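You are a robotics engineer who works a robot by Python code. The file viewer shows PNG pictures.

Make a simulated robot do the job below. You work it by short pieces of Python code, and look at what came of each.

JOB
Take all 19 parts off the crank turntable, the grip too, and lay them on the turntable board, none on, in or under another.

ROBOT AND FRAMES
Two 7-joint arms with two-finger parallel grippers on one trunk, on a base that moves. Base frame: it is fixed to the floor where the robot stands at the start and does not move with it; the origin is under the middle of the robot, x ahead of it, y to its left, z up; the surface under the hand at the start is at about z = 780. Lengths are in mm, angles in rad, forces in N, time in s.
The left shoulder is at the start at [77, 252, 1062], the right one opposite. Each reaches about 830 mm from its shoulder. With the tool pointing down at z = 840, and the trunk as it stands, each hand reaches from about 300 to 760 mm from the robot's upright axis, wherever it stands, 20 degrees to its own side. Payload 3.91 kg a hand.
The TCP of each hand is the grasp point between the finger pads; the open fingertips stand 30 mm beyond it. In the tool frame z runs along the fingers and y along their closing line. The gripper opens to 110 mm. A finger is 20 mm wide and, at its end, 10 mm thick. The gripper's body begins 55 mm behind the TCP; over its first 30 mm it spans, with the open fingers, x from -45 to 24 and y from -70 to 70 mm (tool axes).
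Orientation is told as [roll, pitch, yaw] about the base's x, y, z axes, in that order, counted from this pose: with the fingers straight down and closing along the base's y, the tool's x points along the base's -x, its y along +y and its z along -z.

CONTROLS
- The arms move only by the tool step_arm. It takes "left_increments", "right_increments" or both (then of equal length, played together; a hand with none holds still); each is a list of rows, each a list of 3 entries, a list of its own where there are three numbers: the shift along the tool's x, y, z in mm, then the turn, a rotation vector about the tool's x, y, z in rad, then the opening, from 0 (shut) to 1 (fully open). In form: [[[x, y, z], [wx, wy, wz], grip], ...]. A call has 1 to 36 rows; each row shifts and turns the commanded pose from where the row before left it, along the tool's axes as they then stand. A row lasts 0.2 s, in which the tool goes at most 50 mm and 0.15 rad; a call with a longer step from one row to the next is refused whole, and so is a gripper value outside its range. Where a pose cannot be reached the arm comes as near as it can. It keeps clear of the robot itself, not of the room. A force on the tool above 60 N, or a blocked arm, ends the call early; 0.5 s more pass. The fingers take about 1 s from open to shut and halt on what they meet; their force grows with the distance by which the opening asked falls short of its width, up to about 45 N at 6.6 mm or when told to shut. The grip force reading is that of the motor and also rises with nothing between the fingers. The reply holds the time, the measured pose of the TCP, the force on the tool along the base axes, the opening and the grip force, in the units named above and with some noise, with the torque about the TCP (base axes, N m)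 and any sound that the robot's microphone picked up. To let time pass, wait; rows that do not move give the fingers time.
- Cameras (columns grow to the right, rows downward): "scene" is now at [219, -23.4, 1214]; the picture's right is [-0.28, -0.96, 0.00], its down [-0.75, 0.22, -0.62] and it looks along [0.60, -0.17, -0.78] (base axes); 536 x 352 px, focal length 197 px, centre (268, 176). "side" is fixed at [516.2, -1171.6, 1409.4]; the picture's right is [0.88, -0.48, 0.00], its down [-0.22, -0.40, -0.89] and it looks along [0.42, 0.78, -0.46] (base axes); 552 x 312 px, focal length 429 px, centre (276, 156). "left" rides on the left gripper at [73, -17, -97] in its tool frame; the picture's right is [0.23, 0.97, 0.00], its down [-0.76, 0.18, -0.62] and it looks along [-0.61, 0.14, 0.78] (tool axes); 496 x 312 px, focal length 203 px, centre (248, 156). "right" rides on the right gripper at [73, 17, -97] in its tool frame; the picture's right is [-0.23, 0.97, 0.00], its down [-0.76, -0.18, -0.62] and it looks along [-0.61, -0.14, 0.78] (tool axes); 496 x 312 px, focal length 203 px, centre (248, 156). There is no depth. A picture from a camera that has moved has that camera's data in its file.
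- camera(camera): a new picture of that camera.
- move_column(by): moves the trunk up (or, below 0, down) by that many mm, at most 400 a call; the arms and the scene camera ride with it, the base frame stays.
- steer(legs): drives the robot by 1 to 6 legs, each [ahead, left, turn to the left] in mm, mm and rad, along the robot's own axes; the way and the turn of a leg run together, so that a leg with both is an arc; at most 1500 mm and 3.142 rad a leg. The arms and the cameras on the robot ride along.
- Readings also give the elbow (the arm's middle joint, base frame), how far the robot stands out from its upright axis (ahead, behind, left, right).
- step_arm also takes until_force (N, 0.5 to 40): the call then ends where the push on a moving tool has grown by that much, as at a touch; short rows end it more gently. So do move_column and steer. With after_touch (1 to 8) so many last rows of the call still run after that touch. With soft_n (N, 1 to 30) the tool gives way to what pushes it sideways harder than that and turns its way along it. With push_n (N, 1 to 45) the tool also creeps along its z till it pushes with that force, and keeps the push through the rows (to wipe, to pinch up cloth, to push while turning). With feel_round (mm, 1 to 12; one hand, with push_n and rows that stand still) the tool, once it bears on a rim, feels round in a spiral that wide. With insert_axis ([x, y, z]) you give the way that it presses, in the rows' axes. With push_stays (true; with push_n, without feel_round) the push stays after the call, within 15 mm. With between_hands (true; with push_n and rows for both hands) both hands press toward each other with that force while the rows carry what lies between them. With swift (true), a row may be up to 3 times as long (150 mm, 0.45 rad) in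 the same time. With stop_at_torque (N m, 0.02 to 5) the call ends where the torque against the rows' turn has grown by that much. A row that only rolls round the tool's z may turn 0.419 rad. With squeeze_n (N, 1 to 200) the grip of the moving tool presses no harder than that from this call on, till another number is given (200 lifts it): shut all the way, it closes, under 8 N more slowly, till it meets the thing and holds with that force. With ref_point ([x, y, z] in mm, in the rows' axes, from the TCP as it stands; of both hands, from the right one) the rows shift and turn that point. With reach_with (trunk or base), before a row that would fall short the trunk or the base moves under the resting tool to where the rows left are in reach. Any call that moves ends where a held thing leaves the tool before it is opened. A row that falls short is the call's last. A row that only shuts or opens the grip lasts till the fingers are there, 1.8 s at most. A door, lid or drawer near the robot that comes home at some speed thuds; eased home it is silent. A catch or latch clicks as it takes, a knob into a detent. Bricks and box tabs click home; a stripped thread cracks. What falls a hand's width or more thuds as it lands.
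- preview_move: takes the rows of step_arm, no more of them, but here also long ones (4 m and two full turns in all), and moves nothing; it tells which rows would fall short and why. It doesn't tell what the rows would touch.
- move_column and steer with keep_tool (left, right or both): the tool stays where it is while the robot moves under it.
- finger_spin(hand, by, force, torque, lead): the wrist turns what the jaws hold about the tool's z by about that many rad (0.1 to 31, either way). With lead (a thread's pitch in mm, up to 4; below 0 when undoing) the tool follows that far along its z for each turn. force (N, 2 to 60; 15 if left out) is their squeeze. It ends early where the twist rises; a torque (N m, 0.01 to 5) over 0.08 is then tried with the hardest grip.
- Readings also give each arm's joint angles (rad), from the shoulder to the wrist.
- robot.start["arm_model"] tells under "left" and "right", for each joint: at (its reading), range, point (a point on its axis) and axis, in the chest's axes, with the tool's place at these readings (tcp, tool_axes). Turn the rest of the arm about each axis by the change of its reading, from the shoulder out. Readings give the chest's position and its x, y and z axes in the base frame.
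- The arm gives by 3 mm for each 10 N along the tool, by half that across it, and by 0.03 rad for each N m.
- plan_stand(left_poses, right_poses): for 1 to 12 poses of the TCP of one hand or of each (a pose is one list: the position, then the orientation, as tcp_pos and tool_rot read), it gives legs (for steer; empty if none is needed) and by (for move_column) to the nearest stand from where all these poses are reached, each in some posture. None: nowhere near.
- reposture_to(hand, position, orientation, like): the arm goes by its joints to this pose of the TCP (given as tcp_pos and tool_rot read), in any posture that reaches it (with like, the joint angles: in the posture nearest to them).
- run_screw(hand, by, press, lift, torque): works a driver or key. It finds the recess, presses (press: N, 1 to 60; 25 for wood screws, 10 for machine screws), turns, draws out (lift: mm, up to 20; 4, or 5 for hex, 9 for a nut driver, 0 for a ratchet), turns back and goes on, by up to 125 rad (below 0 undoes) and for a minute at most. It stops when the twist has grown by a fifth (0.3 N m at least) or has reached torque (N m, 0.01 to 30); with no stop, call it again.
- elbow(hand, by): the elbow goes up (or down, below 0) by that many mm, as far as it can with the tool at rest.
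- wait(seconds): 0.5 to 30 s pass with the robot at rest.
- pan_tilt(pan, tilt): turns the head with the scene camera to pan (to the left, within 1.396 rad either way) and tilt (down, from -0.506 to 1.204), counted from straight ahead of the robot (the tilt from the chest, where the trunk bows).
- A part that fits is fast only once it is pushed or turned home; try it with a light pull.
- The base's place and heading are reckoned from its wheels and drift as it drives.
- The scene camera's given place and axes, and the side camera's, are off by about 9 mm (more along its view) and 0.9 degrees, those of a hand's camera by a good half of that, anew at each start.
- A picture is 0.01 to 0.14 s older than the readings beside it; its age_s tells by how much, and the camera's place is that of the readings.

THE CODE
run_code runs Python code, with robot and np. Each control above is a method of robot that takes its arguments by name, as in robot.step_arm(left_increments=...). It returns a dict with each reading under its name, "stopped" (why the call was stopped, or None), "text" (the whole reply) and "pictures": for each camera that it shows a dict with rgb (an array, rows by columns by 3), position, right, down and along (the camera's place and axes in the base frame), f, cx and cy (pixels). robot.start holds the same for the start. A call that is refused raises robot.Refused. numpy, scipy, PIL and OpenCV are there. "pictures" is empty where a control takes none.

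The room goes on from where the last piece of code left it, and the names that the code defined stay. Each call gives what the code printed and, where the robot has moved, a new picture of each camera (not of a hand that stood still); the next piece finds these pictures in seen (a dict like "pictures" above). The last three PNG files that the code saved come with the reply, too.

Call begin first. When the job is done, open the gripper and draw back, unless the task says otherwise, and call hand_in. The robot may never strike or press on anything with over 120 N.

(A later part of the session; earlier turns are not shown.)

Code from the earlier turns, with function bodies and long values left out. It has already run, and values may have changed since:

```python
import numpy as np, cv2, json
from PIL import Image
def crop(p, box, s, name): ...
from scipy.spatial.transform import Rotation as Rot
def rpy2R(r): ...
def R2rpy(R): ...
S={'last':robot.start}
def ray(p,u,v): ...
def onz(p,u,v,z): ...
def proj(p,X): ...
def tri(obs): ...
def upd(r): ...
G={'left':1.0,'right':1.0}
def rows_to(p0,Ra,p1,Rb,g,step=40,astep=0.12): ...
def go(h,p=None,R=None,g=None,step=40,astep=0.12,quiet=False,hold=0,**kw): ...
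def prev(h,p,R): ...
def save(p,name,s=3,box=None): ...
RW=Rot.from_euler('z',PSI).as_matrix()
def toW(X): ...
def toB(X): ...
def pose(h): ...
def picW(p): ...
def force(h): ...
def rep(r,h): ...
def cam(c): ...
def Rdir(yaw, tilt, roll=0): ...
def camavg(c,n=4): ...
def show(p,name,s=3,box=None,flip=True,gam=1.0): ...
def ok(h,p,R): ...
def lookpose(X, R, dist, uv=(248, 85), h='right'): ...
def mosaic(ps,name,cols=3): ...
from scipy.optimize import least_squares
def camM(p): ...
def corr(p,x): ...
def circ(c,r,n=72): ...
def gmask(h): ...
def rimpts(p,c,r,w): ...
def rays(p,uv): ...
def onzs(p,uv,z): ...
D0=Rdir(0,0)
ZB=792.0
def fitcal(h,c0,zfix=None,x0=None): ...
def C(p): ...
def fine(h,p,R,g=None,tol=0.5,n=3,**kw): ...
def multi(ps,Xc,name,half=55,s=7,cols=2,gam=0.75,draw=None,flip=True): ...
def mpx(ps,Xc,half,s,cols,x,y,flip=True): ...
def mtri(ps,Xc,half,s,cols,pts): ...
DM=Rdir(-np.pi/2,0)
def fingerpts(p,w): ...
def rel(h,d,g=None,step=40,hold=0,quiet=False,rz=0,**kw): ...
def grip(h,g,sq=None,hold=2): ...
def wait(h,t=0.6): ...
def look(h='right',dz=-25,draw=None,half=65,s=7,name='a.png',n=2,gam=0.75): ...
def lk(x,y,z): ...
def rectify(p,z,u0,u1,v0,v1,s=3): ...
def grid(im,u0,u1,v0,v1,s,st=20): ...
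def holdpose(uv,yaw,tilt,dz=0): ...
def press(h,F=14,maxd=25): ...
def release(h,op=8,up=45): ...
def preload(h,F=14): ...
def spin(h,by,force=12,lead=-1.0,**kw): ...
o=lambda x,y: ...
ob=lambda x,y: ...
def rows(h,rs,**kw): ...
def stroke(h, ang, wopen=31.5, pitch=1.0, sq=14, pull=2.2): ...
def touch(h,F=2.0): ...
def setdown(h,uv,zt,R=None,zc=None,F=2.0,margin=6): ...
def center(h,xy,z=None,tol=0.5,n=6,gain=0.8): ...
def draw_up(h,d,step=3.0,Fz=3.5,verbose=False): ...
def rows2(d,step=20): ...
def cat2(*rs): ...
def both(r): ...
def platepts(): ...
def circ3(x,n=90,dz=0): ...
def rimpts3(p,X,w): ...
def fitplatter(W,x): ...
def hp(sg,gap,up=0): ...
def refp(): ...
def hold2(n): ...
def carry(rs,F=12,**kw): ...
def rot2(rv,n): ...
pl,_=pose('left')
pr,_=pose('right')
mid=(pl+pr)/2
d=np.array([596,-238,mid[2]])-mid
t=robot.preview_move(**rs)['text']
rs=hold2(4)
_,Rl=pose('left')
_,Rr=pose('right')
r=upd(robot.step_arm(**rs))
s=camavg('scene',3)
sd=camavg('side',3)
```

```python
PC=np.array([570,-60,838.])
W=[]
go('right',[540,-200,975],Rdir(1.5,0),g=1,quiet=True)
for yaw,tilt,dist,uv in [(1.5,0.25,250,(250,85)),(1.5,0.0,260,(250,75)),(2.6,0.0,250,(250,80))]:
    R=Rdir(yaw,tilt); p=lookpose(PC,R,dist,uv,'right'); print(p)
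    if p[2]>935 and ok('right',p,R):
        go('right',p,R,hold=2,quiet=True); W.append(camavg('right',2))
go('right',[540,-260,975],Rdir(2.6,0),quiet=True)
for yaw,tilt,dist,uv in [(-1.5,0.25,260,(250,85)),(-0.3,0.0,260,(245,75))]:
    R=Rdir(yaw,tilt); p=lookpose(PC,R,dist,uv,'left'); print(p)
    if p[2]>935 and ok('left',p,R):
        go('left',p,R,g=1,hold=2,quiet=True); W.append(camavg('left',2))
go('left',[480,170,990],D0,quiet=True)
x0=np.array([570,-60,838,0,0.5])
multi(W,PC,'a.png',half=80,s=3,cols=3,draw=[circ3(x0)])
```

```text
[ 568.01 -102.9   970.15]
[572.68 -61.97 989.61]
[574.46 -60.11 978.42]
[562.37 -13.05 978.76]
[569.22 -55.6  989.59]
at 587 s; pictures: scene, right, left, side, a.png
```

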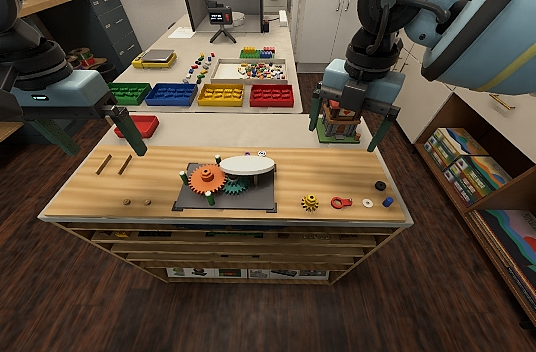

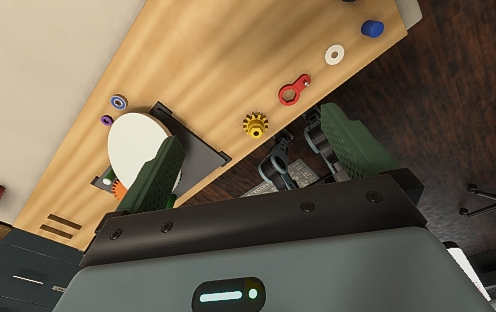

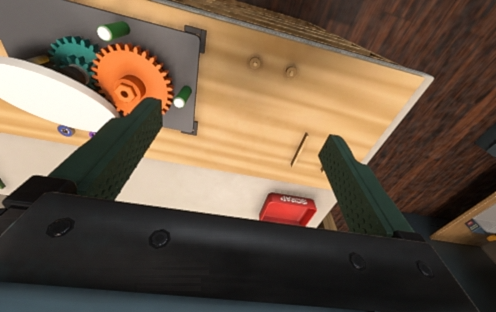

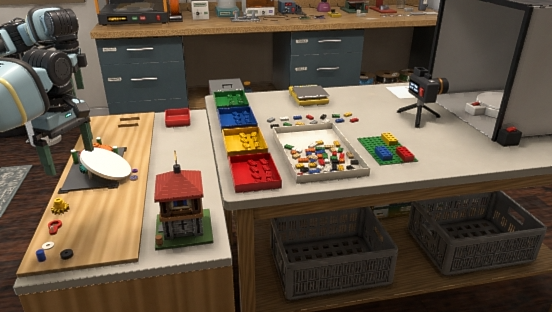

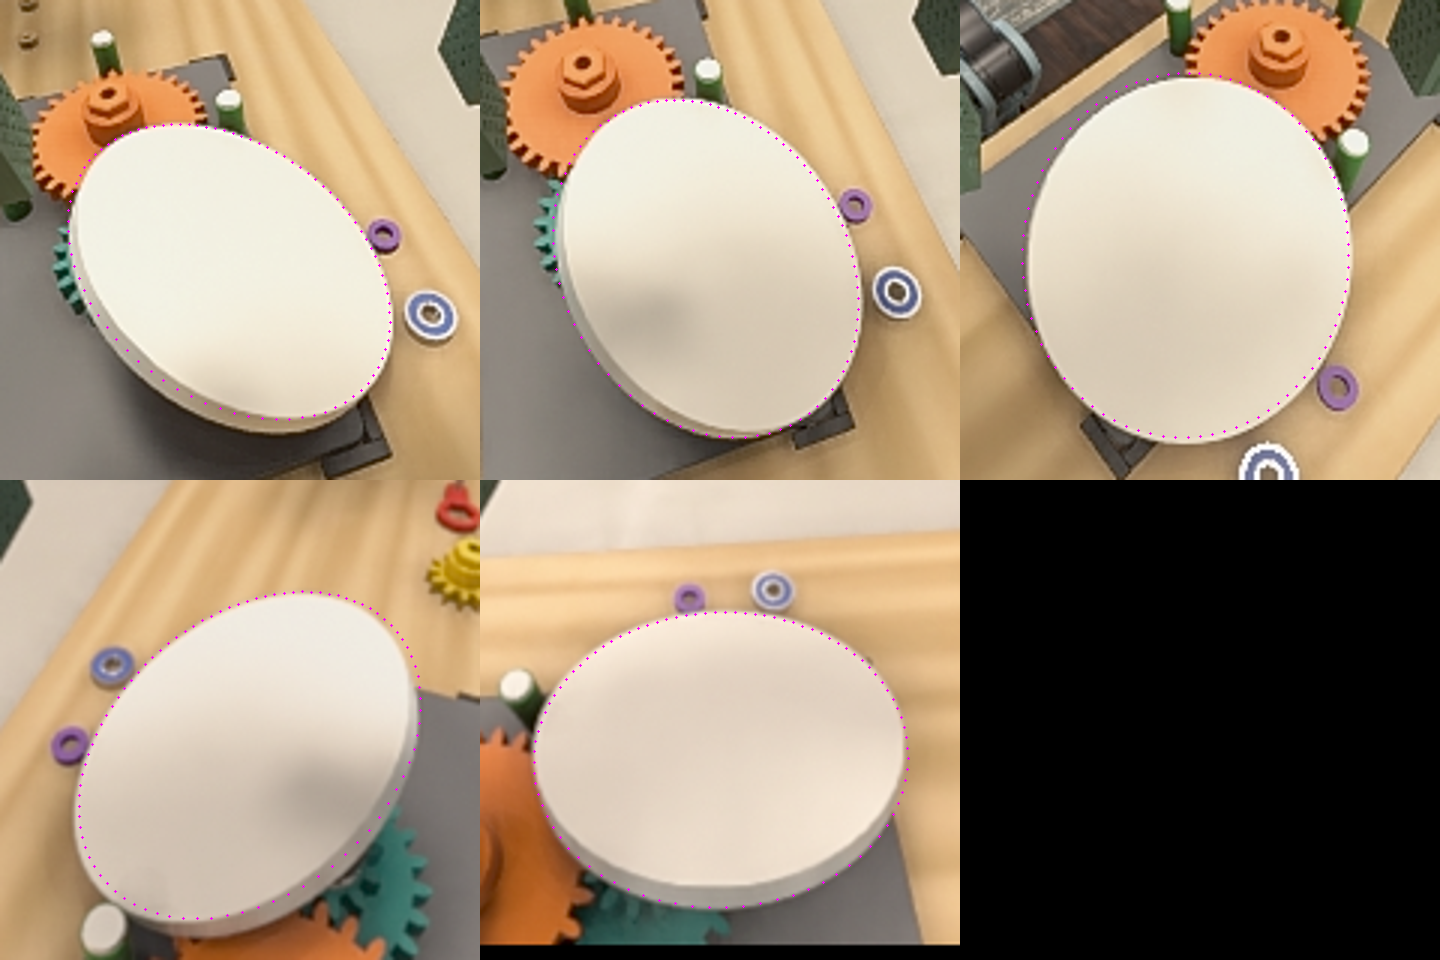

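```python
xp=fitplatter(W,np.array([571,-60,837,0,0.48]))
multi(W,PC,'b.png',half=80,s=3,cols=3,draw=[circ3(xp)])
go('right',[480,-278,930],Rdir(-2.4,0),g=42/110,quiet=True)
go('right',[476,-277.5,880],DM,quiet=True)
go('right',[476,-277.5,850],DM,step=10,hold=2)
print(S['last']['right_joint angles'])
p,_=pose('right')
a=look(dz=-45,half=60,s=7,draw=[circ([p[0],p[1],800],15.5)])
```

```text
[572.62 -59.48 836.45] [0.004, 0.522] 0.4747109315199083
right pos [ 476.1 -277.8  848.9] rot [0.003, 0.002, -1.57] F [-1.   0.3  0.4] T [ 0.02 -0.02 -0.02] w 41.6 gf 0.0 stop: None 
[2.019, 0.695, -1.501, 1.937, -1.655, 1.597, -0.347]
at 593 s; pictures: scene, right, side, b.png, a.png
```

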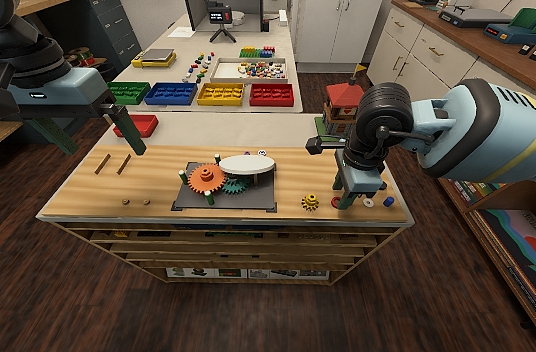

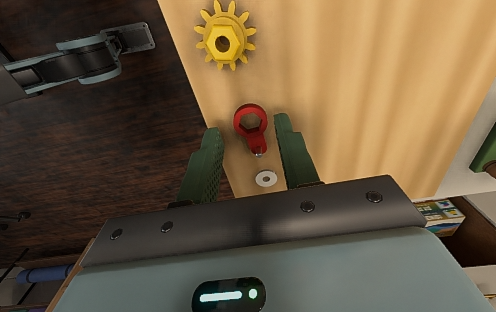

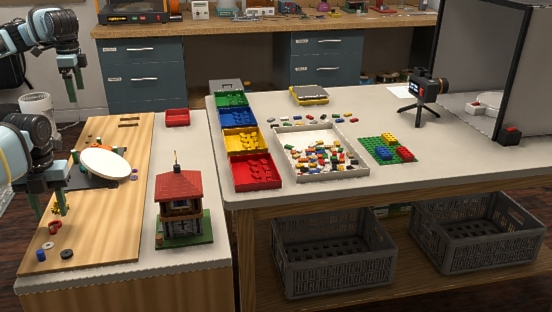

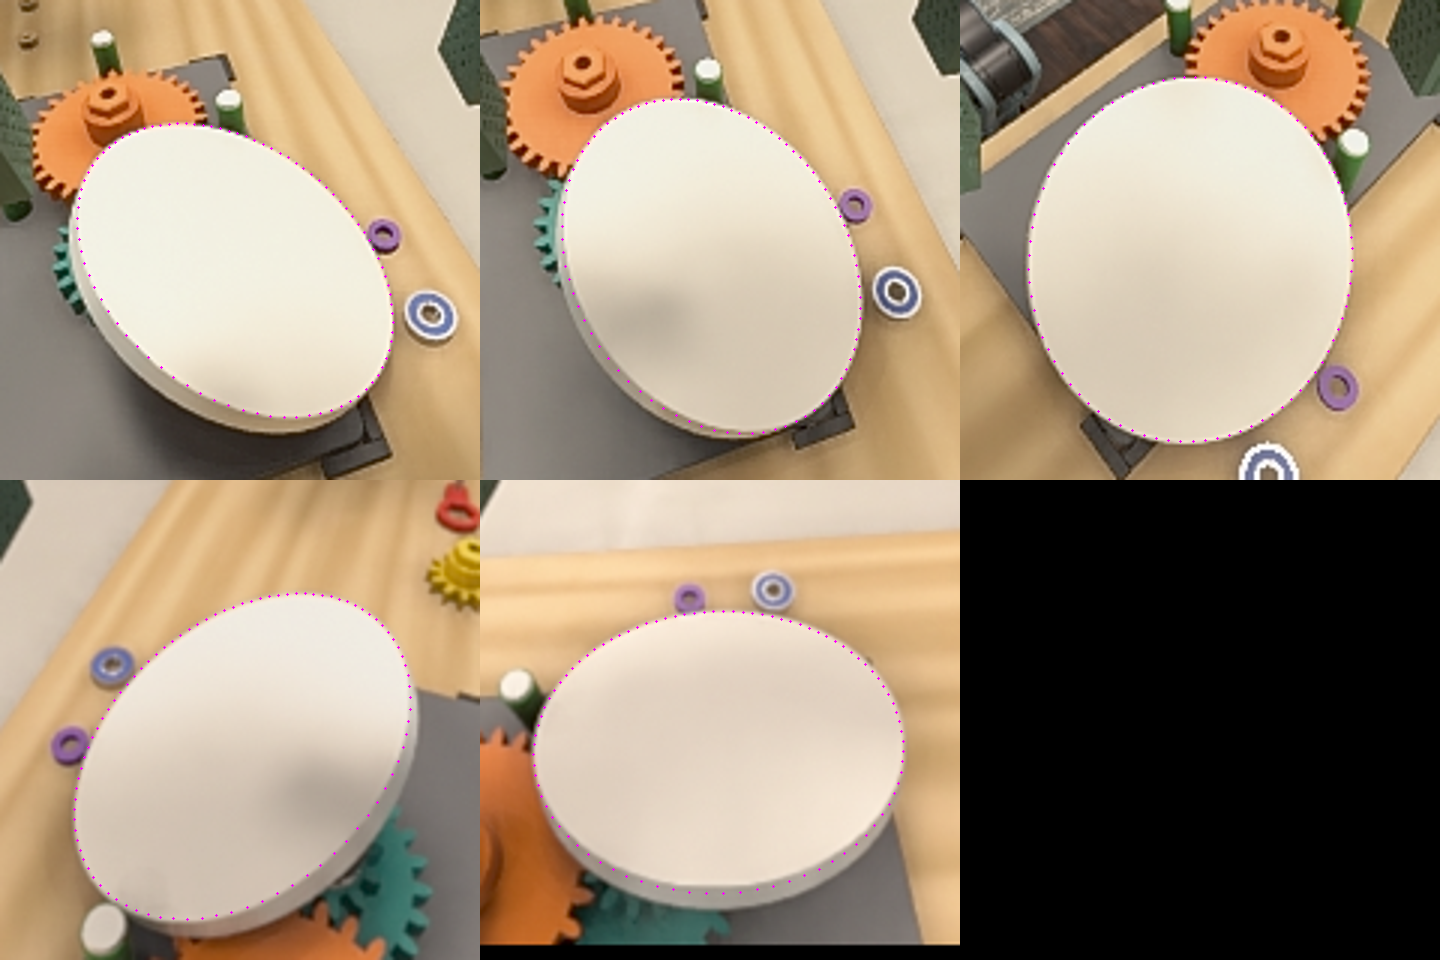

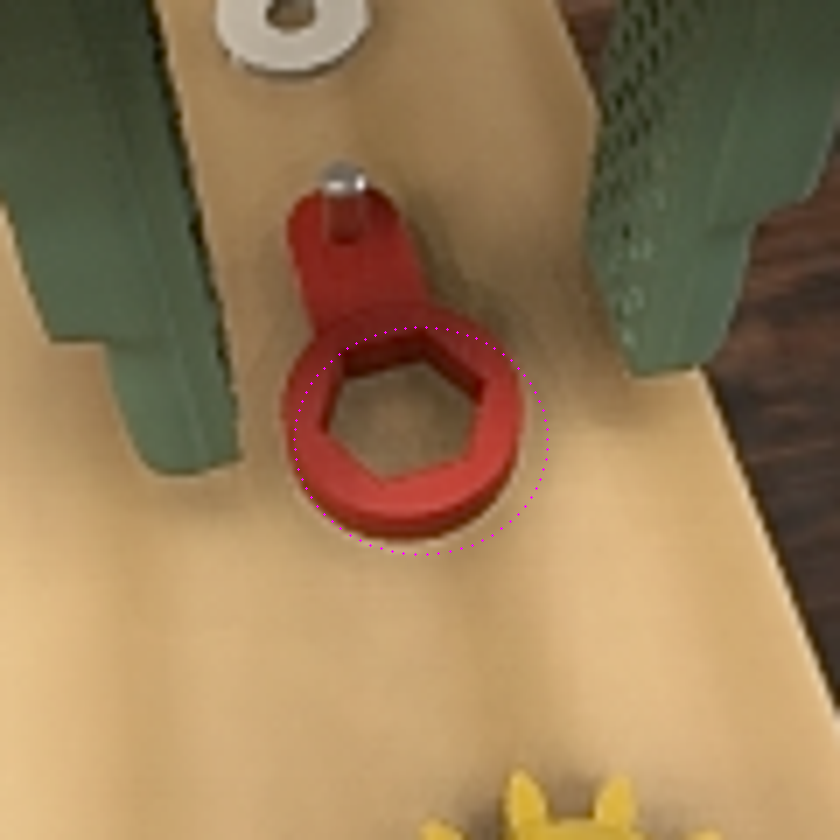

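```python
c=lk(402,408,800); print(c)
center('right',c[:2],834,tol=1.0)
rel('right',[0,0,824-pose('right')[0][2]],step=3,until_force=3)
grip('right',0,18)
rel('right',[0,0,45],step=10,quiet=True)
setdown('right',(596,-352),ZB+32,DM)
release('right',up=70)
a=look(dz=-70,name='b.png')
go('right',[475,-216,900],DM,g=38/110,quiet=True)
go('right',[475,-216,868],DM,step=10,hold=2)
p,_=pose('right')
a=look(dz=-45,half=60,s=7,draw=[circ([p[0],p[1],824],12)])
```

```text
[ 477.64 -281.95  800.  ]
right pos [ 478.  -281.7  833.9] rot [0.003, 0.002, -1.57] F [0.2 0.2 0.1] T [ 0.03 -0.03  0.03] w 41.6 gf 0.0 stop: None 
right pos [ 478.9 -281.   822.8] rot [0.001, 0.002, -1.57] F [-0.2  0.2  0.2] T [-0.03  0.    0.05] w 41.6 gf 0.0 stop: None 
right pos [ 479.2 -281.2  822.3] rot [-0.005, 0.001, -1.57] F [ 0.8 -0.4  0.6] T [ 0.01 -0.02 -0.01] w 30.8 gf 16.8 stop: None 
right pos [ 597.9 -351.1  829.9] rot [0.008, -0.007, -1.568] F [-0.3 -0.1 -0.4] T [0.01 0.02 0.  ] w 30.8 gf 16.6 stop: None 
right pos [ 598.7 -350.5  821.4] rot [0.008, -0.007, -1.568] F [0.7 0.4 0.6] T [-0.    0.01  0.  ] w 30.8 gf 16.6 stop: stopped in row 10 (right hand): the force on the tool changed by as much as was asked; the commanded pose now lies on the row's line, as far along as the tool got 
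right pos [ 599.1 -349.4  823.1] rot [0.008, -0.007, -1.568] F [0.4 0.7 0.1] T [-0.03 -0.05  0.  ] w 30.8 gf 17.5 stop: None 
right pos [ 599.1 -349.3  823.1] rot [0.008, -0.007, -1.568] F [ 0.7  0.5 -0.8] T [ 0.   -0.01 -0.02] w 38.7 gf 0.1 stop: None 
right pos [ 598.7 -349.7  893.9] rot [0.006, -0.009, -1.57] F [-0.1 -0.2 -0.4] T [-0.01 -0.    0.  ] w 38.7 gf 0.1 stop: None 
right pos [ 475.  -216.2  868.8] rot [-0.004, 0.003, -1.572] F [-0.2  0.1 -0.1] T [ 0.01  0.   -0.04] w 37.9 gf 0.1 stop: None
at 611 s; pictures: scene, right, side, b.png, a.png
```

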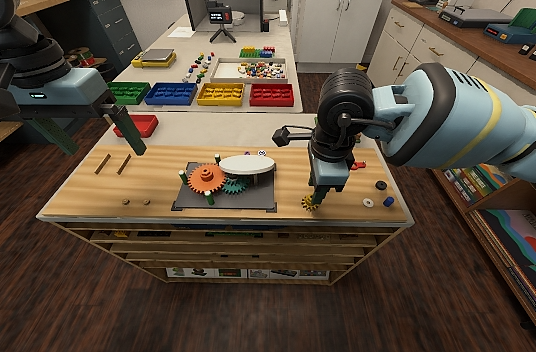

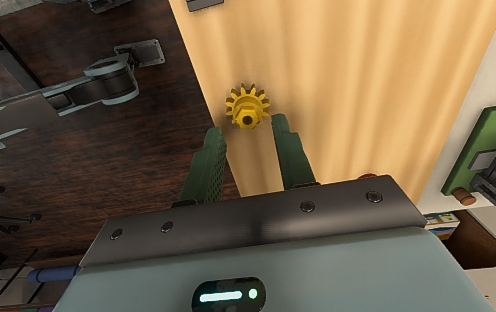

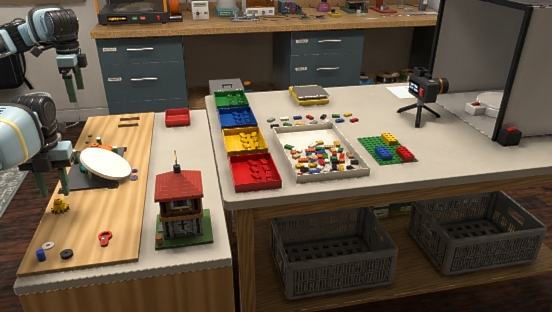

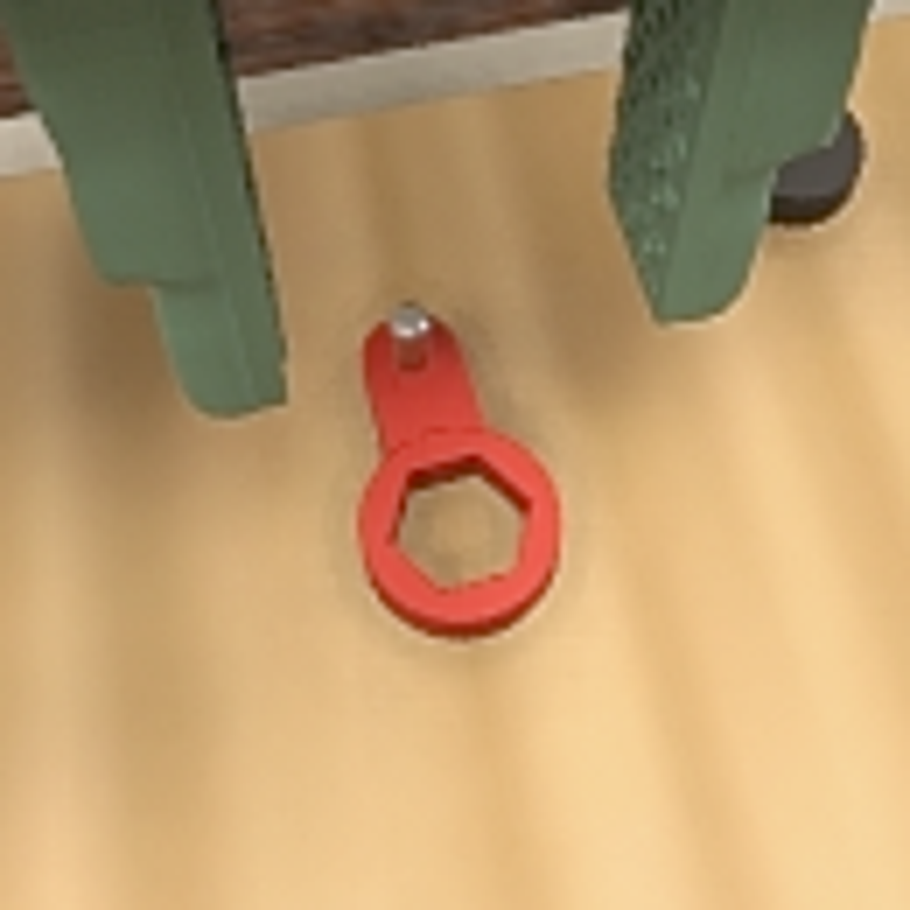

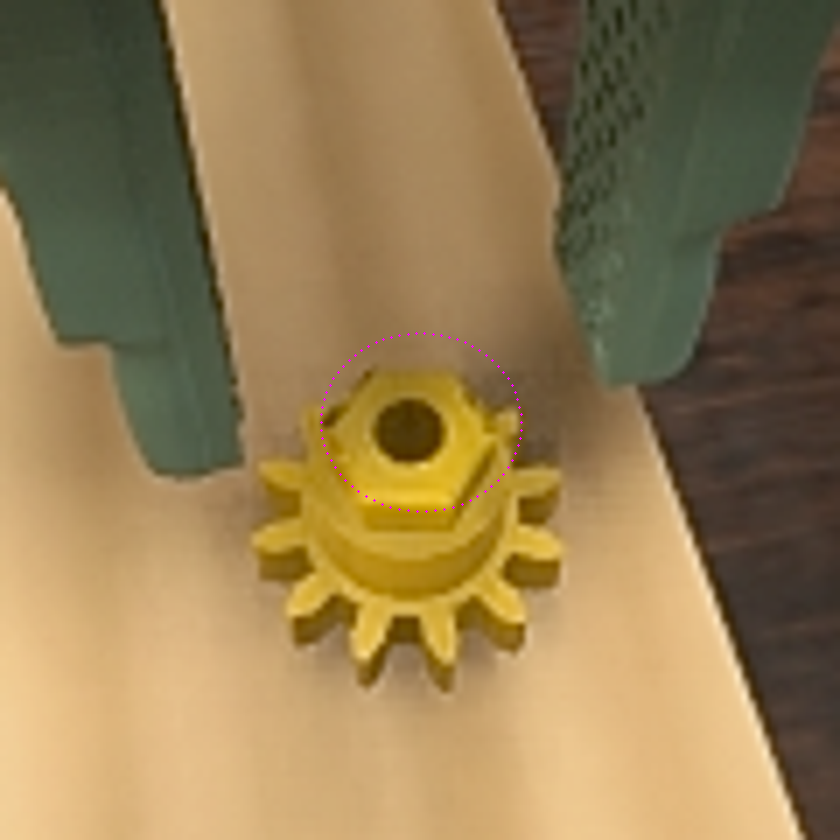

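```python
c=lk(409,430,824); print(c)
center('right',c[:2],852,tol=1.0)
rel('right',[0,0,839-pose('right')[0][2]],step=3,until_force=3)
grip('right',0,18)
rel('right',[0,0,45],step=10,quiet=True)
setdown('right',(540,-346),ZB+47,DM)
release('right',up=70)
a=look(dz=-70,name='b.png')
go('right',[440,-220,915],DM,g=1,quiet=True,hold=2)
e1=camavg('right',2)
B=(400,560,-300,-100)
Image.fromarray(np.hstack([grid(rectify(e1,z,*B,4),*B,4,10) for z in (792,780)])).save('a.png')
print(C(e1)['position'])
```

```text
[ 476.74 -215.01  824.  ]
right pos [ 477.1 -214.8  851.8] rot [-0.004, 0.004, -1.572] F [ 0.2 -0.4  1.2] T [ 0.02  0.01 -0.01] w 37.9 gf 0.0 stop: None 
right pos [ 477.2 -215.9  838.8] rot [-0.004, 0.005, -1.571] F [ 0.2 -0.   0.6] T [ 0.01  0.01 -0.01] w 37.9 gf 0.1 stop: None 
right pos [ 476.3 -216.   838. ] rot [-0.006, 0.005, -1.571] F [ 0.2 -0.   0.2] T [-0.01  0.02 -0.01] w 23.6 gf 18.1 stop: None 
right pos [ 539.9 -347.4  845.6] rot [0.003, -0.003, -1.571] F [-0.7  0.2 -0.2] T [-0.01 -0.04 -0.03] w 23.6 gf 17.6 stop: None 
right pos [ 539.3 -347.6  838.6] rot [0.003, -0.003, -1.571] F [-0.3 -0.4  0.6] T [-0.03  0.04 -0.01] w 23.6 gf 17.2 stop: stopped in row 11 (right hand): the force on the tool changed by as much as was asked; the commanded pose now lies on the row's line, as far along as the tool got 
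right pos [ 539.3 -347.6  838.6] rot [0.003, -0.001, -1.571] F [ 0.5  0.6 -0.2] T [-0.01 -0.    0.01] w 23.6 gf 17.9 stop: None 
right pos [ 539.4 -347.7  838.6] rot [0.003, -0.001, -1.571] F [-0.4  0.5  0.4] T [-0.03  0.01  0.  ] w 31.5 gf 0.1 stop: None 
right pos [ 538.5 -346.2  909.5] rot [0.003, -0.001, -1.571] F [-0.3 -0.7  0. ] T [ 0.01 -0.07  0.02] w 31.5 gf 0.0 stop: None 
[ 458.59 -138.87 1020.6 ]
at 629 s; pictures: scene, right, side, b.png, a.png
```

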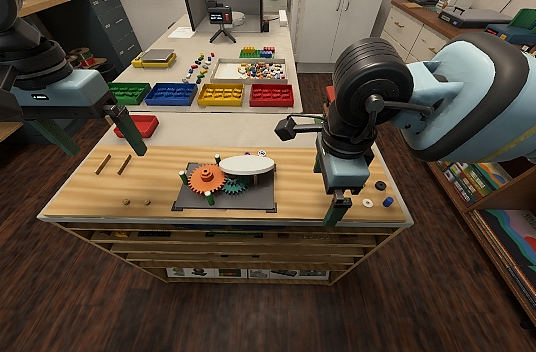

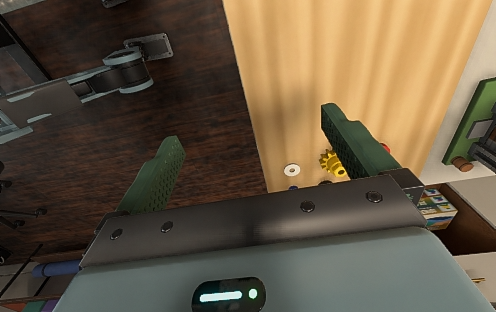

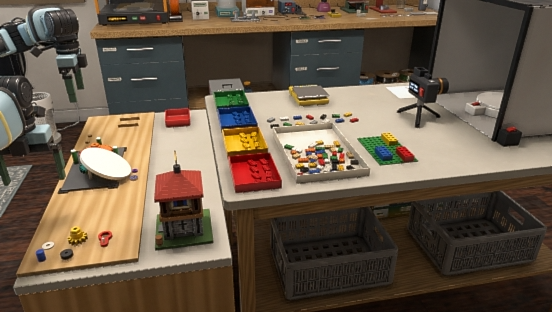

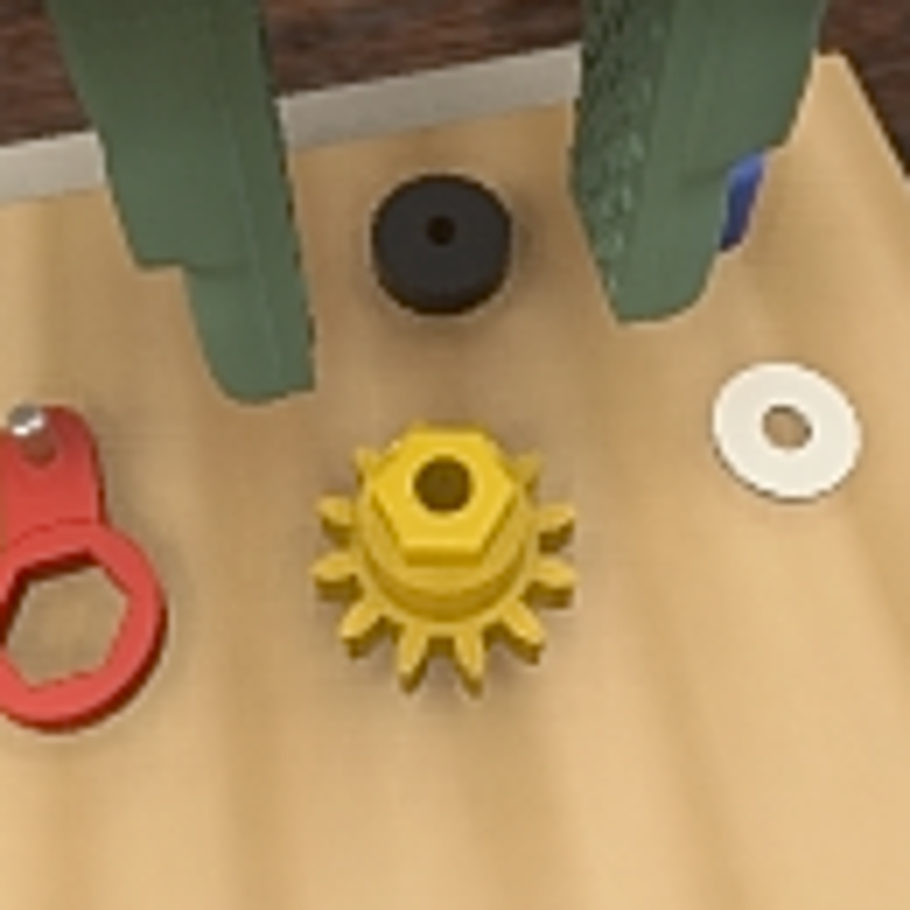

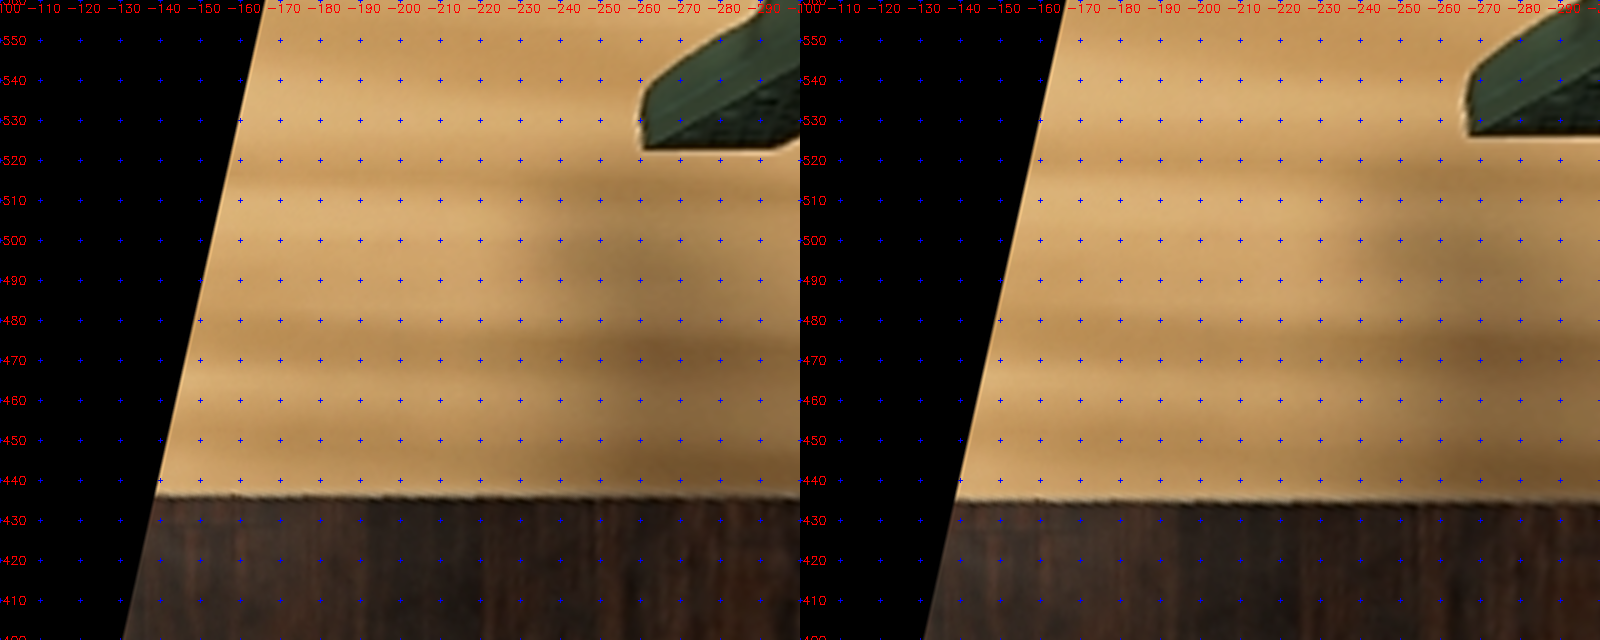

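```python
def poseB(p,R): return list(map(float,np.r_[toB(p),R2rpy(RW@R)]))
th=xp[4]; dP=np.array([np.cos(th),0,-np.sin(th)]); nP=np.array([np.sin(th),0,np.cos(th)])
gP=xp[:3]-74.5*dP-4.5*nP; print(gP)
for roll in (np.pi/2,-np.pi/2):
    Rg=Rdir(0,np.pi/2-th,roll); Rl=Rdir(0,np.pi/2,roll)
    print('roll',roll,'cam side',Rg[:,0].round(2))
    ps=[poseB(gP-50*dP,Rg),poseB(gP,Rg),poseB(gP+[0,0,60],Rg),poseB([400,-225,900],Rl),poseB([400,-225,797],Rl),poseB([360,-225,797],Rl)]
    r=robot.plan_stand(right_poses=ps); print(r['text'])
    r=robot.plan_stand(left_poses=ps); print('L',r['text'])
```

```text
[505.81 -59.48 869.71]
roll 1.5707963267948966 cam side [-0.  1. -0.]
legs: [[0.0, 75.0, 0.0]]
by: 100.0
L legs: []
by: 0.0
roll -1.5707963267948966 cam side [-0. -1. -0.]
legs: []
by: 100.0
L legs: []
by: 0.0
at 629 s; pictures: scene, side
```

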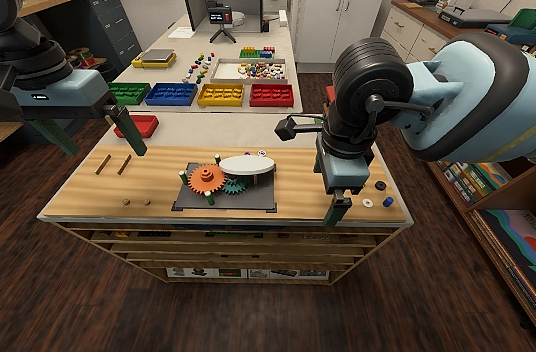

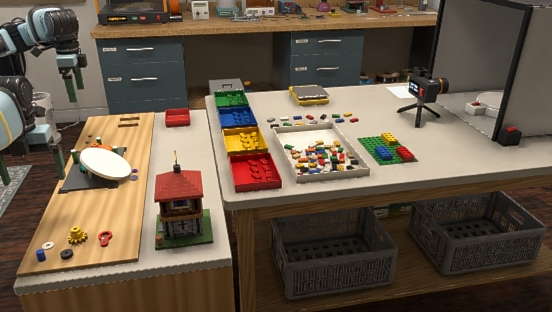

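```python
def prevpath(h,wps,verbose=True):
    p,R=pose(h); rs=[]; idx=[]
    for q,Rq in wps:
        rr=rows_to(p,R,np.array(q,float),Rq,G[h],120,0.5); rs+=rr; idx.append(len(rs)); p,R=np.array(q,float),Rq
    t=robot.preview_move(**{h+'_increments':rs})['text']
    if verbose: print(h,idx,t[:330])
    return 'every row' in t
for h in('right','left'):
  for roll in (np.pi/2,-np.pi/2):
    Rg=Rdir(0,np.pi/2-th,roll); Rl=Rdir(0,np.pi/2,roll)
    mid=[([440,-200 if h=='right' else 60,960],Rdir(0,0.5,roll))]
    print(roll)
    prevpath(h,mid+[(gP-60*dP,Rg),(gP,Rg),(gP+[0,0,60],Rg),([440,-225,930],Rg),([400,-225,880],Rl),([400,-225,797],Rl),([360,-225,797],Rl)])
```

```text
1.5707963267948966
right [1, 3, 4, 5, 7, 9, 10, 11] right hand would fall short: row 7, 8, 9, 10, 11 (row 7: joint 4 at its end (1 is at the shoulder); short by 11.0 mm and 0.0 rad; another posture of the arm reaches the last pose; with reach_with the robot looks for a place from which the rows are in reach)
-1.5707963267948966
right [7, 9, 10, 11, 13, 15, 16, 17] right hand would fall short: row 7, 8, 9, 10, 11, 12, 13, 14, 15, 16, 17 (row 7: joint 6, 7 at its end (1 is at the shoulder); short by 2.0 mm and 0.087 rad; another posture of the arm reaches the last pose; with reach_with the robot looks for a place from which the rows are in reach)
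1.5707963267948966
left [4, 6, 7, 8, 10, 12, 13, 14] left hand would fall short: row 11, 12, 13, 14 (row 11: the arm would meet the robot's body; short by 16.0 mm and 0.122 rad; another posture of the arm reaches the last pose; with reach_with the robot looks for a place from which the rows are in reach)
-1.5707963267948966
left [4, 6, 7, 8, 10, 12, 13, 14] left hand would fall short: row 5, 6 (row 5: joint 6, 7 at its end (1 is at the shoulder); short by 22.0 mm and 0.087 rad; another posture of the arm reaches the last pose; with reach_with the robot looks for a place from which the rows are in reach)
at 629 s; pictures: scene, side
```

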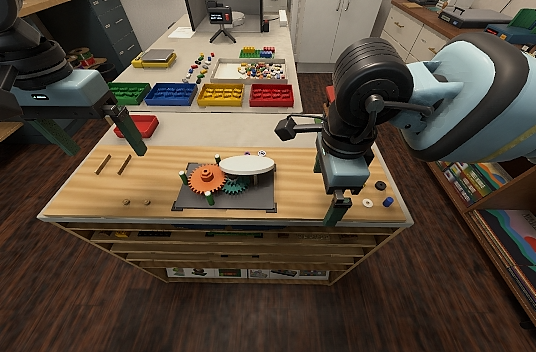

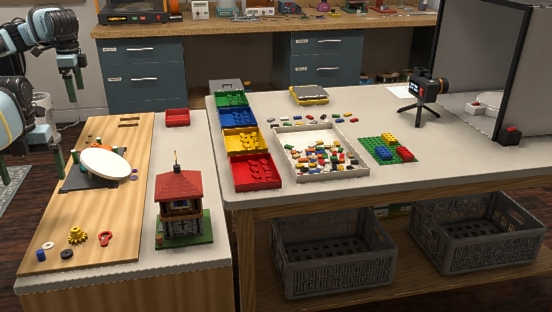

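```python
roll=np.pi/2
Rg=Rdir(0,np.pi/2-th,roll); Rl=Rdir(0,np.pi/2,roll)
for sh in ([120,0,0],[180,0,0],[120,-110,0],[180,-110,0],[240,-110,0]):
    sh=np.array(sh,float); print(sh)
    wp=[([440,-200,960],Rdir(0,0.5,roll)),(gP-60*dP,Rg),(gP,Rg),(gP+[0,0,60],Rg),([440,-225,930],Rg),([400,-225,880],Rl),([400,-225,797],Rl),([360,-225,797],Rl),([360,-225,900],Rl)]
    prevpath('right',[(np.array(p)+sh,R) for p,R in wp])
```

```text
[120.   0.   0.]
right [2, 4, 5, 6, 8, 10, 11, 12, 13] right hand would fall short: row 10, 11, 12, 13 (row 10: joint 3, 5 at its end (1 is at the shoulder); short by 23.0 mm and 0.175 rad; another posture of the arm reaches the last pose; with reach_with the robot looks for a place from which the rows are in reach)
[180.   0.   0.]
right [2, 4, 5, 6, 8, 10, 11, 12, 13] right hand would fall short: row 10, 11, 12, 13 (row 10: joint 3, 5 at its end (1 is at the shoulder); short by 28.0 mm and 0.209 rad; another posture of the arm reaches the last pose; with reach_with the robot looks for a place from which the rows are in reach)
[ 120. -110.    0.]
right [2, 4, 5, 6, 8, 10, 11, 12, 13] right hand would fall short: row 9, 10, 11, 12, 13 (row 9: joint 5 at its end (1 is at the shoulder); short by 22.0 mm and 0.175 rad; another posture of the arm reaches the last pose; with reach_with the robot looks for a place from which the rows are in reach)
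[ 180. -110.    0.]
right [2, 4, 5, 6, 8, 10, 11, 12, 13] right hand would fall short: row 9, 10, 11, 12, 13 (row 9: joint 5 at its end (1 is at the shoulder); short by 20.0 mm and 0.157 rad; another posture of the arm reaches the last pose; with reach_with the robot looks for a place from which the rows are in reach)
[ 240. -110.    0.]
right [3, 5, 6, 7, 9, 11, 12, 13, 14] right hand would fall short: row 10, 11, 12, 13, 14 (row 10: joint 5 at its end (1 is at the shoulder); short by 16.0 mm and 0.14 rad; another posture of the arm reaches the last pose; with reach_with the robot looks for a place from which the rows are in reach)
at 629 s; pictures: scene, side
```

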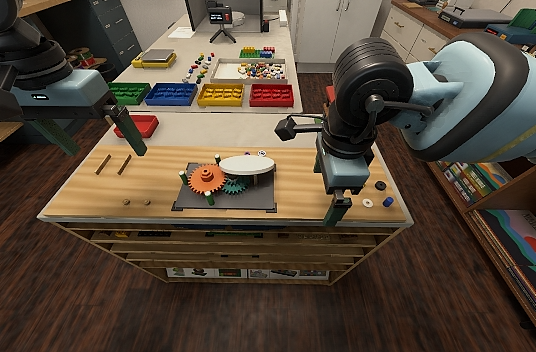

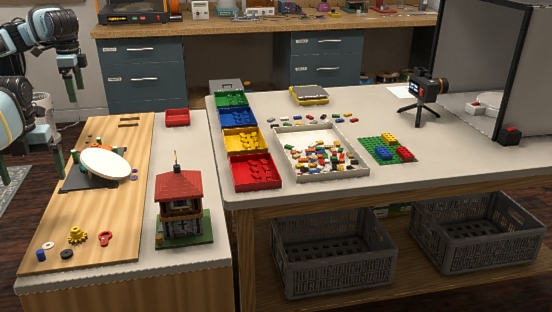

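```python
AM=robot.start['arm_model']
def fk(h,q):
    m=AM[h]; R=np.eye(3); t=np.zeros(3); pts=[]
    for i in range(7):
        ax=np.array(m['axis'][i]); ax/=np.linalg.norm(ax); pt=np.array(m['point'][i])
        pts.append(R@pt+t)
        Ri=Rot.from_rotvec(ax*(q[i]-m['at'][i])).as_matrix()
        t=R@(pt-Ri@pt)+t; R=R@Ri
    return R@np.array(m['tcp'])+t, R@np.array(m['tool_axes']).T, pts
def chest():
    L=S['last']; return toW(L['chest position']), RW.T@np.array(L['chest axes']).T
def fkW(h,q,sh=0):
    c,Rc=chest(); p,R,pts=fk(h,q); return c+Rc@p-sh, Rc@R, [c+Rc@x-sh for x in pts]
print(fkW('right',S['last']['right_joint angles'])[0],pose('right')[0])
def ik(h,p,R,q0,sh=0,w=0.02):
    rg=np.array(AM[h]['range']); q0=np.clip(q0,rg[:,0]+1e-3,rg[:,1]-1e-3)
    def res(q):
        a,b,_=fkW(h,q,sh); return np.r_[(a-p)/100,Rot.from_matrix(R.T@b).as_rotvec(),w*(q-q0)]
    s=least_squares(res,q0,bounds=(rg[:,0],rg[:,1])); return s.x,np.linalg.norm(s.fun[:6])
for sh in ([150,0,0],[150,-110,0]):
  sh=np.array(sh,float); print(sh)
  for roll in (np.pi/2,-np.pi/2):
    Rg=Rdir(0,np.pi/2-th,roll); Rl=Rdir(0,np.pi/2,roll)
    for q0 in ([1.5,0.6,-1.2,2.0,0.5,-0.8,0],[1.5,0.6,-1.2,2.0,0.5,-0.8,2.5],[1.5,0.6,-1.2,2.0,0.5,-0.8,-2.5]):
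        q=np.array(q0); out=[]
        for p,R in [(gP-60*dP,Rg),(gP,Rg),(gP+[0,0,60],Rg),([440,-225,930],Rg),([400,-225,880],Rl),([400,-225,797],Rl),([360,-225,797],Rl)]:
            q,e=ik('right',np.array(p),R,q,sh); out.append((q,e))
        if max(e for q,e in out)<0.01:
            print('roll',round(roll,2)); 
            for q,e in out: print('  ',q,'elbow',fkW('right',q,sh)[2][3].round(0))
            break
```

```text
[ 440.11 -220.27  915.56] [ 441.3  -220.75  915.4 ]
[150.   0.   0.]
roll 1.57
   [ 1.11 -0.36 -0.63  1.64 -0.56 -1.41  2.12] elbow [ 103. -231.  817.]
   [ 1.19 -0.35 -0.57  1.41 -0.52 -1.25  2.19] elbow [ 125. -235.  832.]
   [ 1.28 -0.39 -0.54  1.45 -0.49 -1.37  2.11] elbow [ 142. -225.  856.]
   [ 1.05 -0.1  -0.39  2.06 -0.28 -1.56  1.86] elbow [ 102. -320.  787.]
   [ 0.64  0.05 -0.51  2.11 -0.73 -0.78  2.23] elbow [ -24. -364.  735.]
   [ 0.52 -0.   -0.44  1.92 -0.99 -0.52  2.48] elbow [ -64. -350.  731.]
   [ 0.4   0.01 -0.47  2.03 -1.05 -0.52  2.48] elbow [-104. -352.  732.]
roll -1.57
   [ 1.84  0.08 -1.46  1.64  0.24 -1.57 -0.12] elbow [ 242. -364.  972.]
   [ 1.82  0.04 -1.48  1.41  0.22 -1.38 -0.14] elbow [ 240. -351.  966.]
   [ 1.91  0.04 -1.41  1.45  0.31 -1.45 -0.21] elbow [ 248. -352.  995.]
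   [ 1.85  0.58 -1.38  2.06  0.34 -1.52 -0.19] elbow [ 204. -523.  988.]
   [ 1.65  0.6  -1.67  2.11 -0.54 -1.55  0.11] elbow [ 177. -528.  928.]
   [ 1.54  0.55 -1.76  1.92 -0.69 -1.5   0.26] elbow [ 165. -515.  893.]
   [ 1.5   0.57 -1.79  2.03 -0.74 -1.59  0.22] elbow [ 155. -520.  885.]
[ 150. -110.    0.]
roll 1.57
   [ 0.98 -0.29 -0.4   1.9  -0.45 -1.39  1.82] elbow [  77. -147.  788.]
   [ 1.06 -0.27 -0.34  1.68 -0.42 -1.23  1.87] elbow [  99. -155.  799.]
   [ 1.16 -0.31 -0.32  1.72 -0.41 -1.37  1.82] elbow [ 124. -145.  822.]
   [ 1.   -0.06 -0.07  2.15 -0.08 -1.55  1.59] elbow [  91. -233.  778.]
   [ 0.52 -0.04 -0.08  2.2  -0.12 -0.6   1.63] elbow [ -60. -238.  732.]
   [ 0.43 -0.05 -0.06  2.01 -0.14 -0.31  1.64] elbow [ -91. -234.  732.]
   [ 0.31 -0.05 -0.07  2.12 -0.14 -0.3   1.64] elbow [-132. -234.  736.]
roll -1.57
   [ 1.79  0.4  -1.41  1.9   0.25 -1.52 -0.17] elbow [ 222. -359.  964.]
   [ 1.78  0.36 -1.42  1.68  0.23 -1.34 -0.2 ] elbow [ 224. -345.  958.]
   [ 1.87  0.36 -1.36  1.72  0.33 -1.42 -0.26] elbow [ 233. -346.  987.]
   [ 1.8   0.91 -1.32  2.15  0.41 -1.31 -0.28] elbow [ 137. -500.  999.]
   [ 1.5   0.94 -1.5   2.2  -0.6  -1.27  0.14] elbow [  97. -507.  936.]
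   [ 1.38  0.87 -1.57  2.01 -0.8  -1.25  0.3 ] elbow [  92. -490.  903.]
   [ 1.33  0.91 -1.6   2.12 -0.86 -1.32  0.28] elbow [  76. -500.  901.]
at 629 s; pictures: none, as the robot has not moved
```

```python
print(S['last']['left_joint angles'])
go('left',[450,300,1020],Rdir(1.5,0),quiet=True)
if ok('left',[450,300,1020],Rdir(-2.9,0.25)):
    go('left',[450,300,1020],Rdir(-2.9,0.25))
a=camavg('left',2); show(a,'a.png',3,gam=0.6)
print(onz(C(a),248,190,0),onz(C(a),248,150,0))
```

```text
[2.258, 0.983, -1.379, 1.915, 1.744, -1.827, 0.977]
NO [450, 300, 1020] left hand would fall short: row 9, 10, 11, 12, 13, 14, 15, 16 (row 9: joint 1, 7 at its end (1 is at the shoulder); short by 1.0 mm and 0.105 rad; another posture of the arm reaches the last pose; wit
[ 296.67 1445.99    0.  ] [ 352.71 1049.39    0.  ]
at 632 s; pictures: scene, left, side, a.png
```

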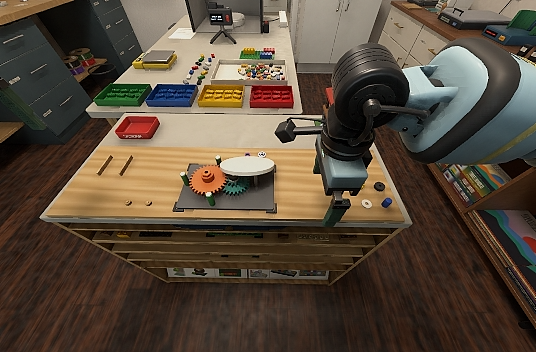

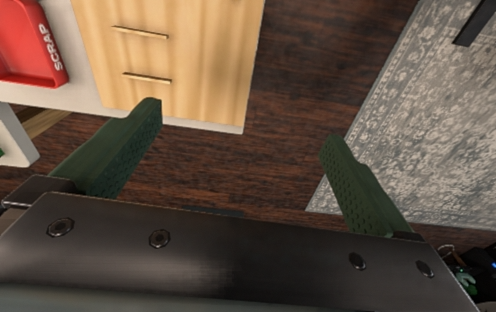

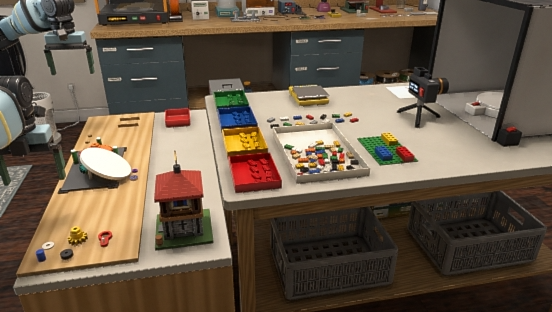

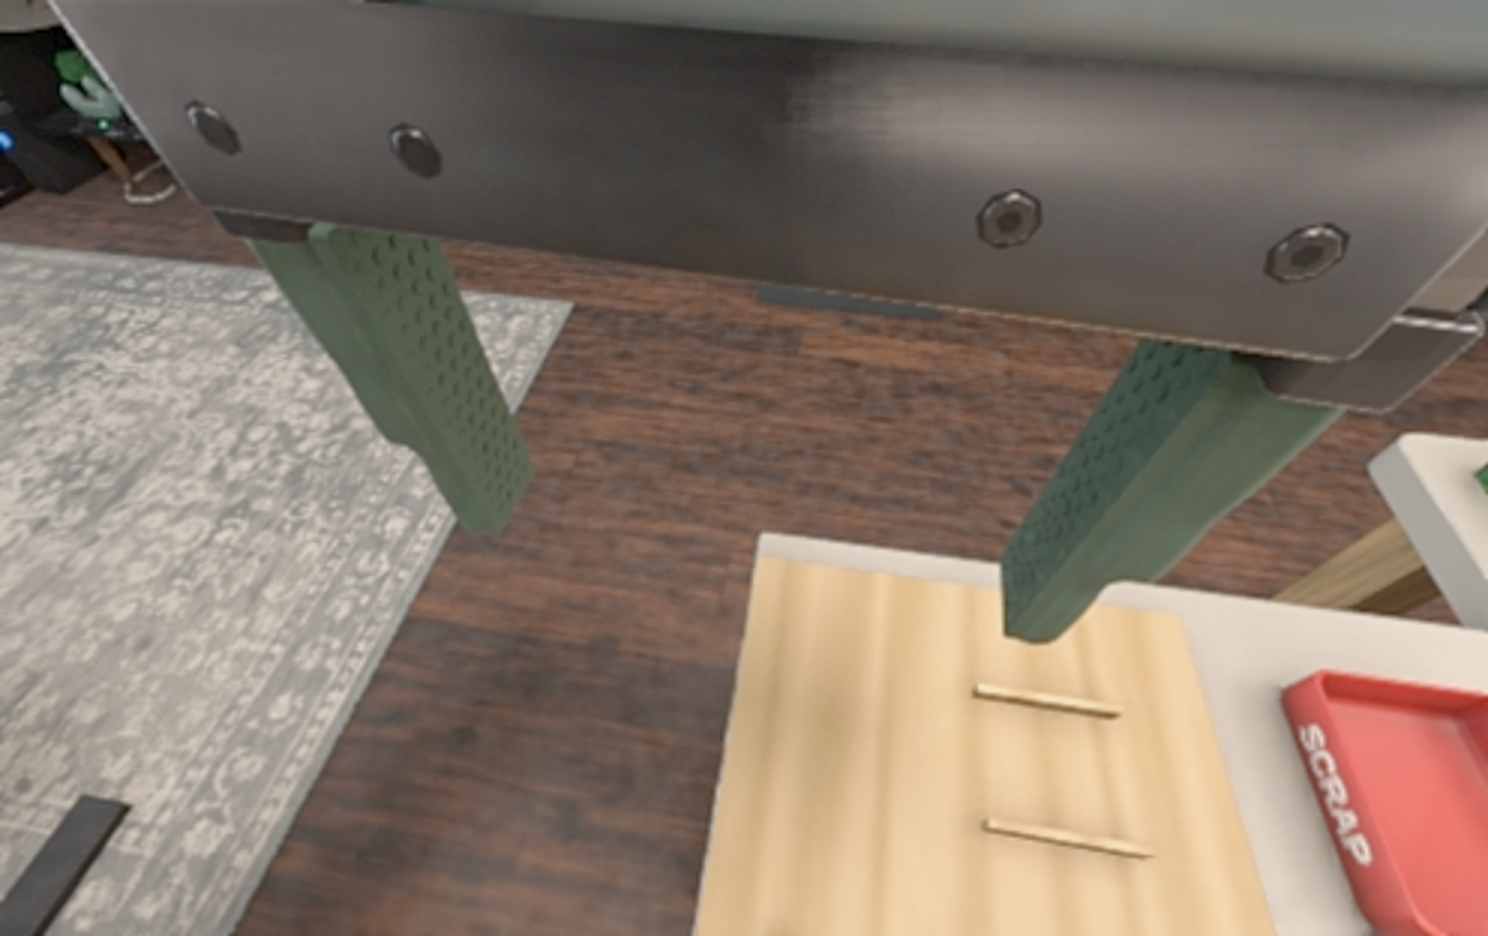

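```python
print(S['last']['left_joint angles'], onz(C(a),496-40/3,312-880/3,0))
for y in (2.9,2.6,2.3,2.0):
    if ok('left',[450,300,1020],Rdir(y,0)):
        go('left',[450,300,1020],Rdir(y,0)); break
a=camavg('left',2); show(a,'a.png',3,gam=0.6)
B=(-1200,500,-700,800)
Image.fromarray(grid(rectify(a,0,*B,0.5),*B,0.5,100)).save('b.png')
```

```text
[2.276, 1.271, -1.316, 1.873, 1.74, -1.936, 2.15] [-589.15  164.54    0.  ]
NO [450, 300, 1020] left hand would fall short: row 9, 10, 11, 12 (row 9: joint 1, 7 at its end (1 is at the shoulder); short by 1.0 mm and 0.087 rad; another posture of the arm reaches the last pose; with reach_with the
NO [450, 300, 1020] left hand would fall short: row 9, 10 (row 9: joint 7 at its end (1 is at the shoulder); short by 0.0 mm and 0.105 rad; another posture of the arm reaches the last pose; with reach_with the robot look
left pos [ 449.2  299.6 1020.7] rot [0.003, 0.001, 2.302] F [ 0.9 -0.2 -0.5] T [0.04 0.01 0.04] w 109.8 gf 0.0 stop: None
at 633 s; pictures: scene, left, side, a.png, b.png
```

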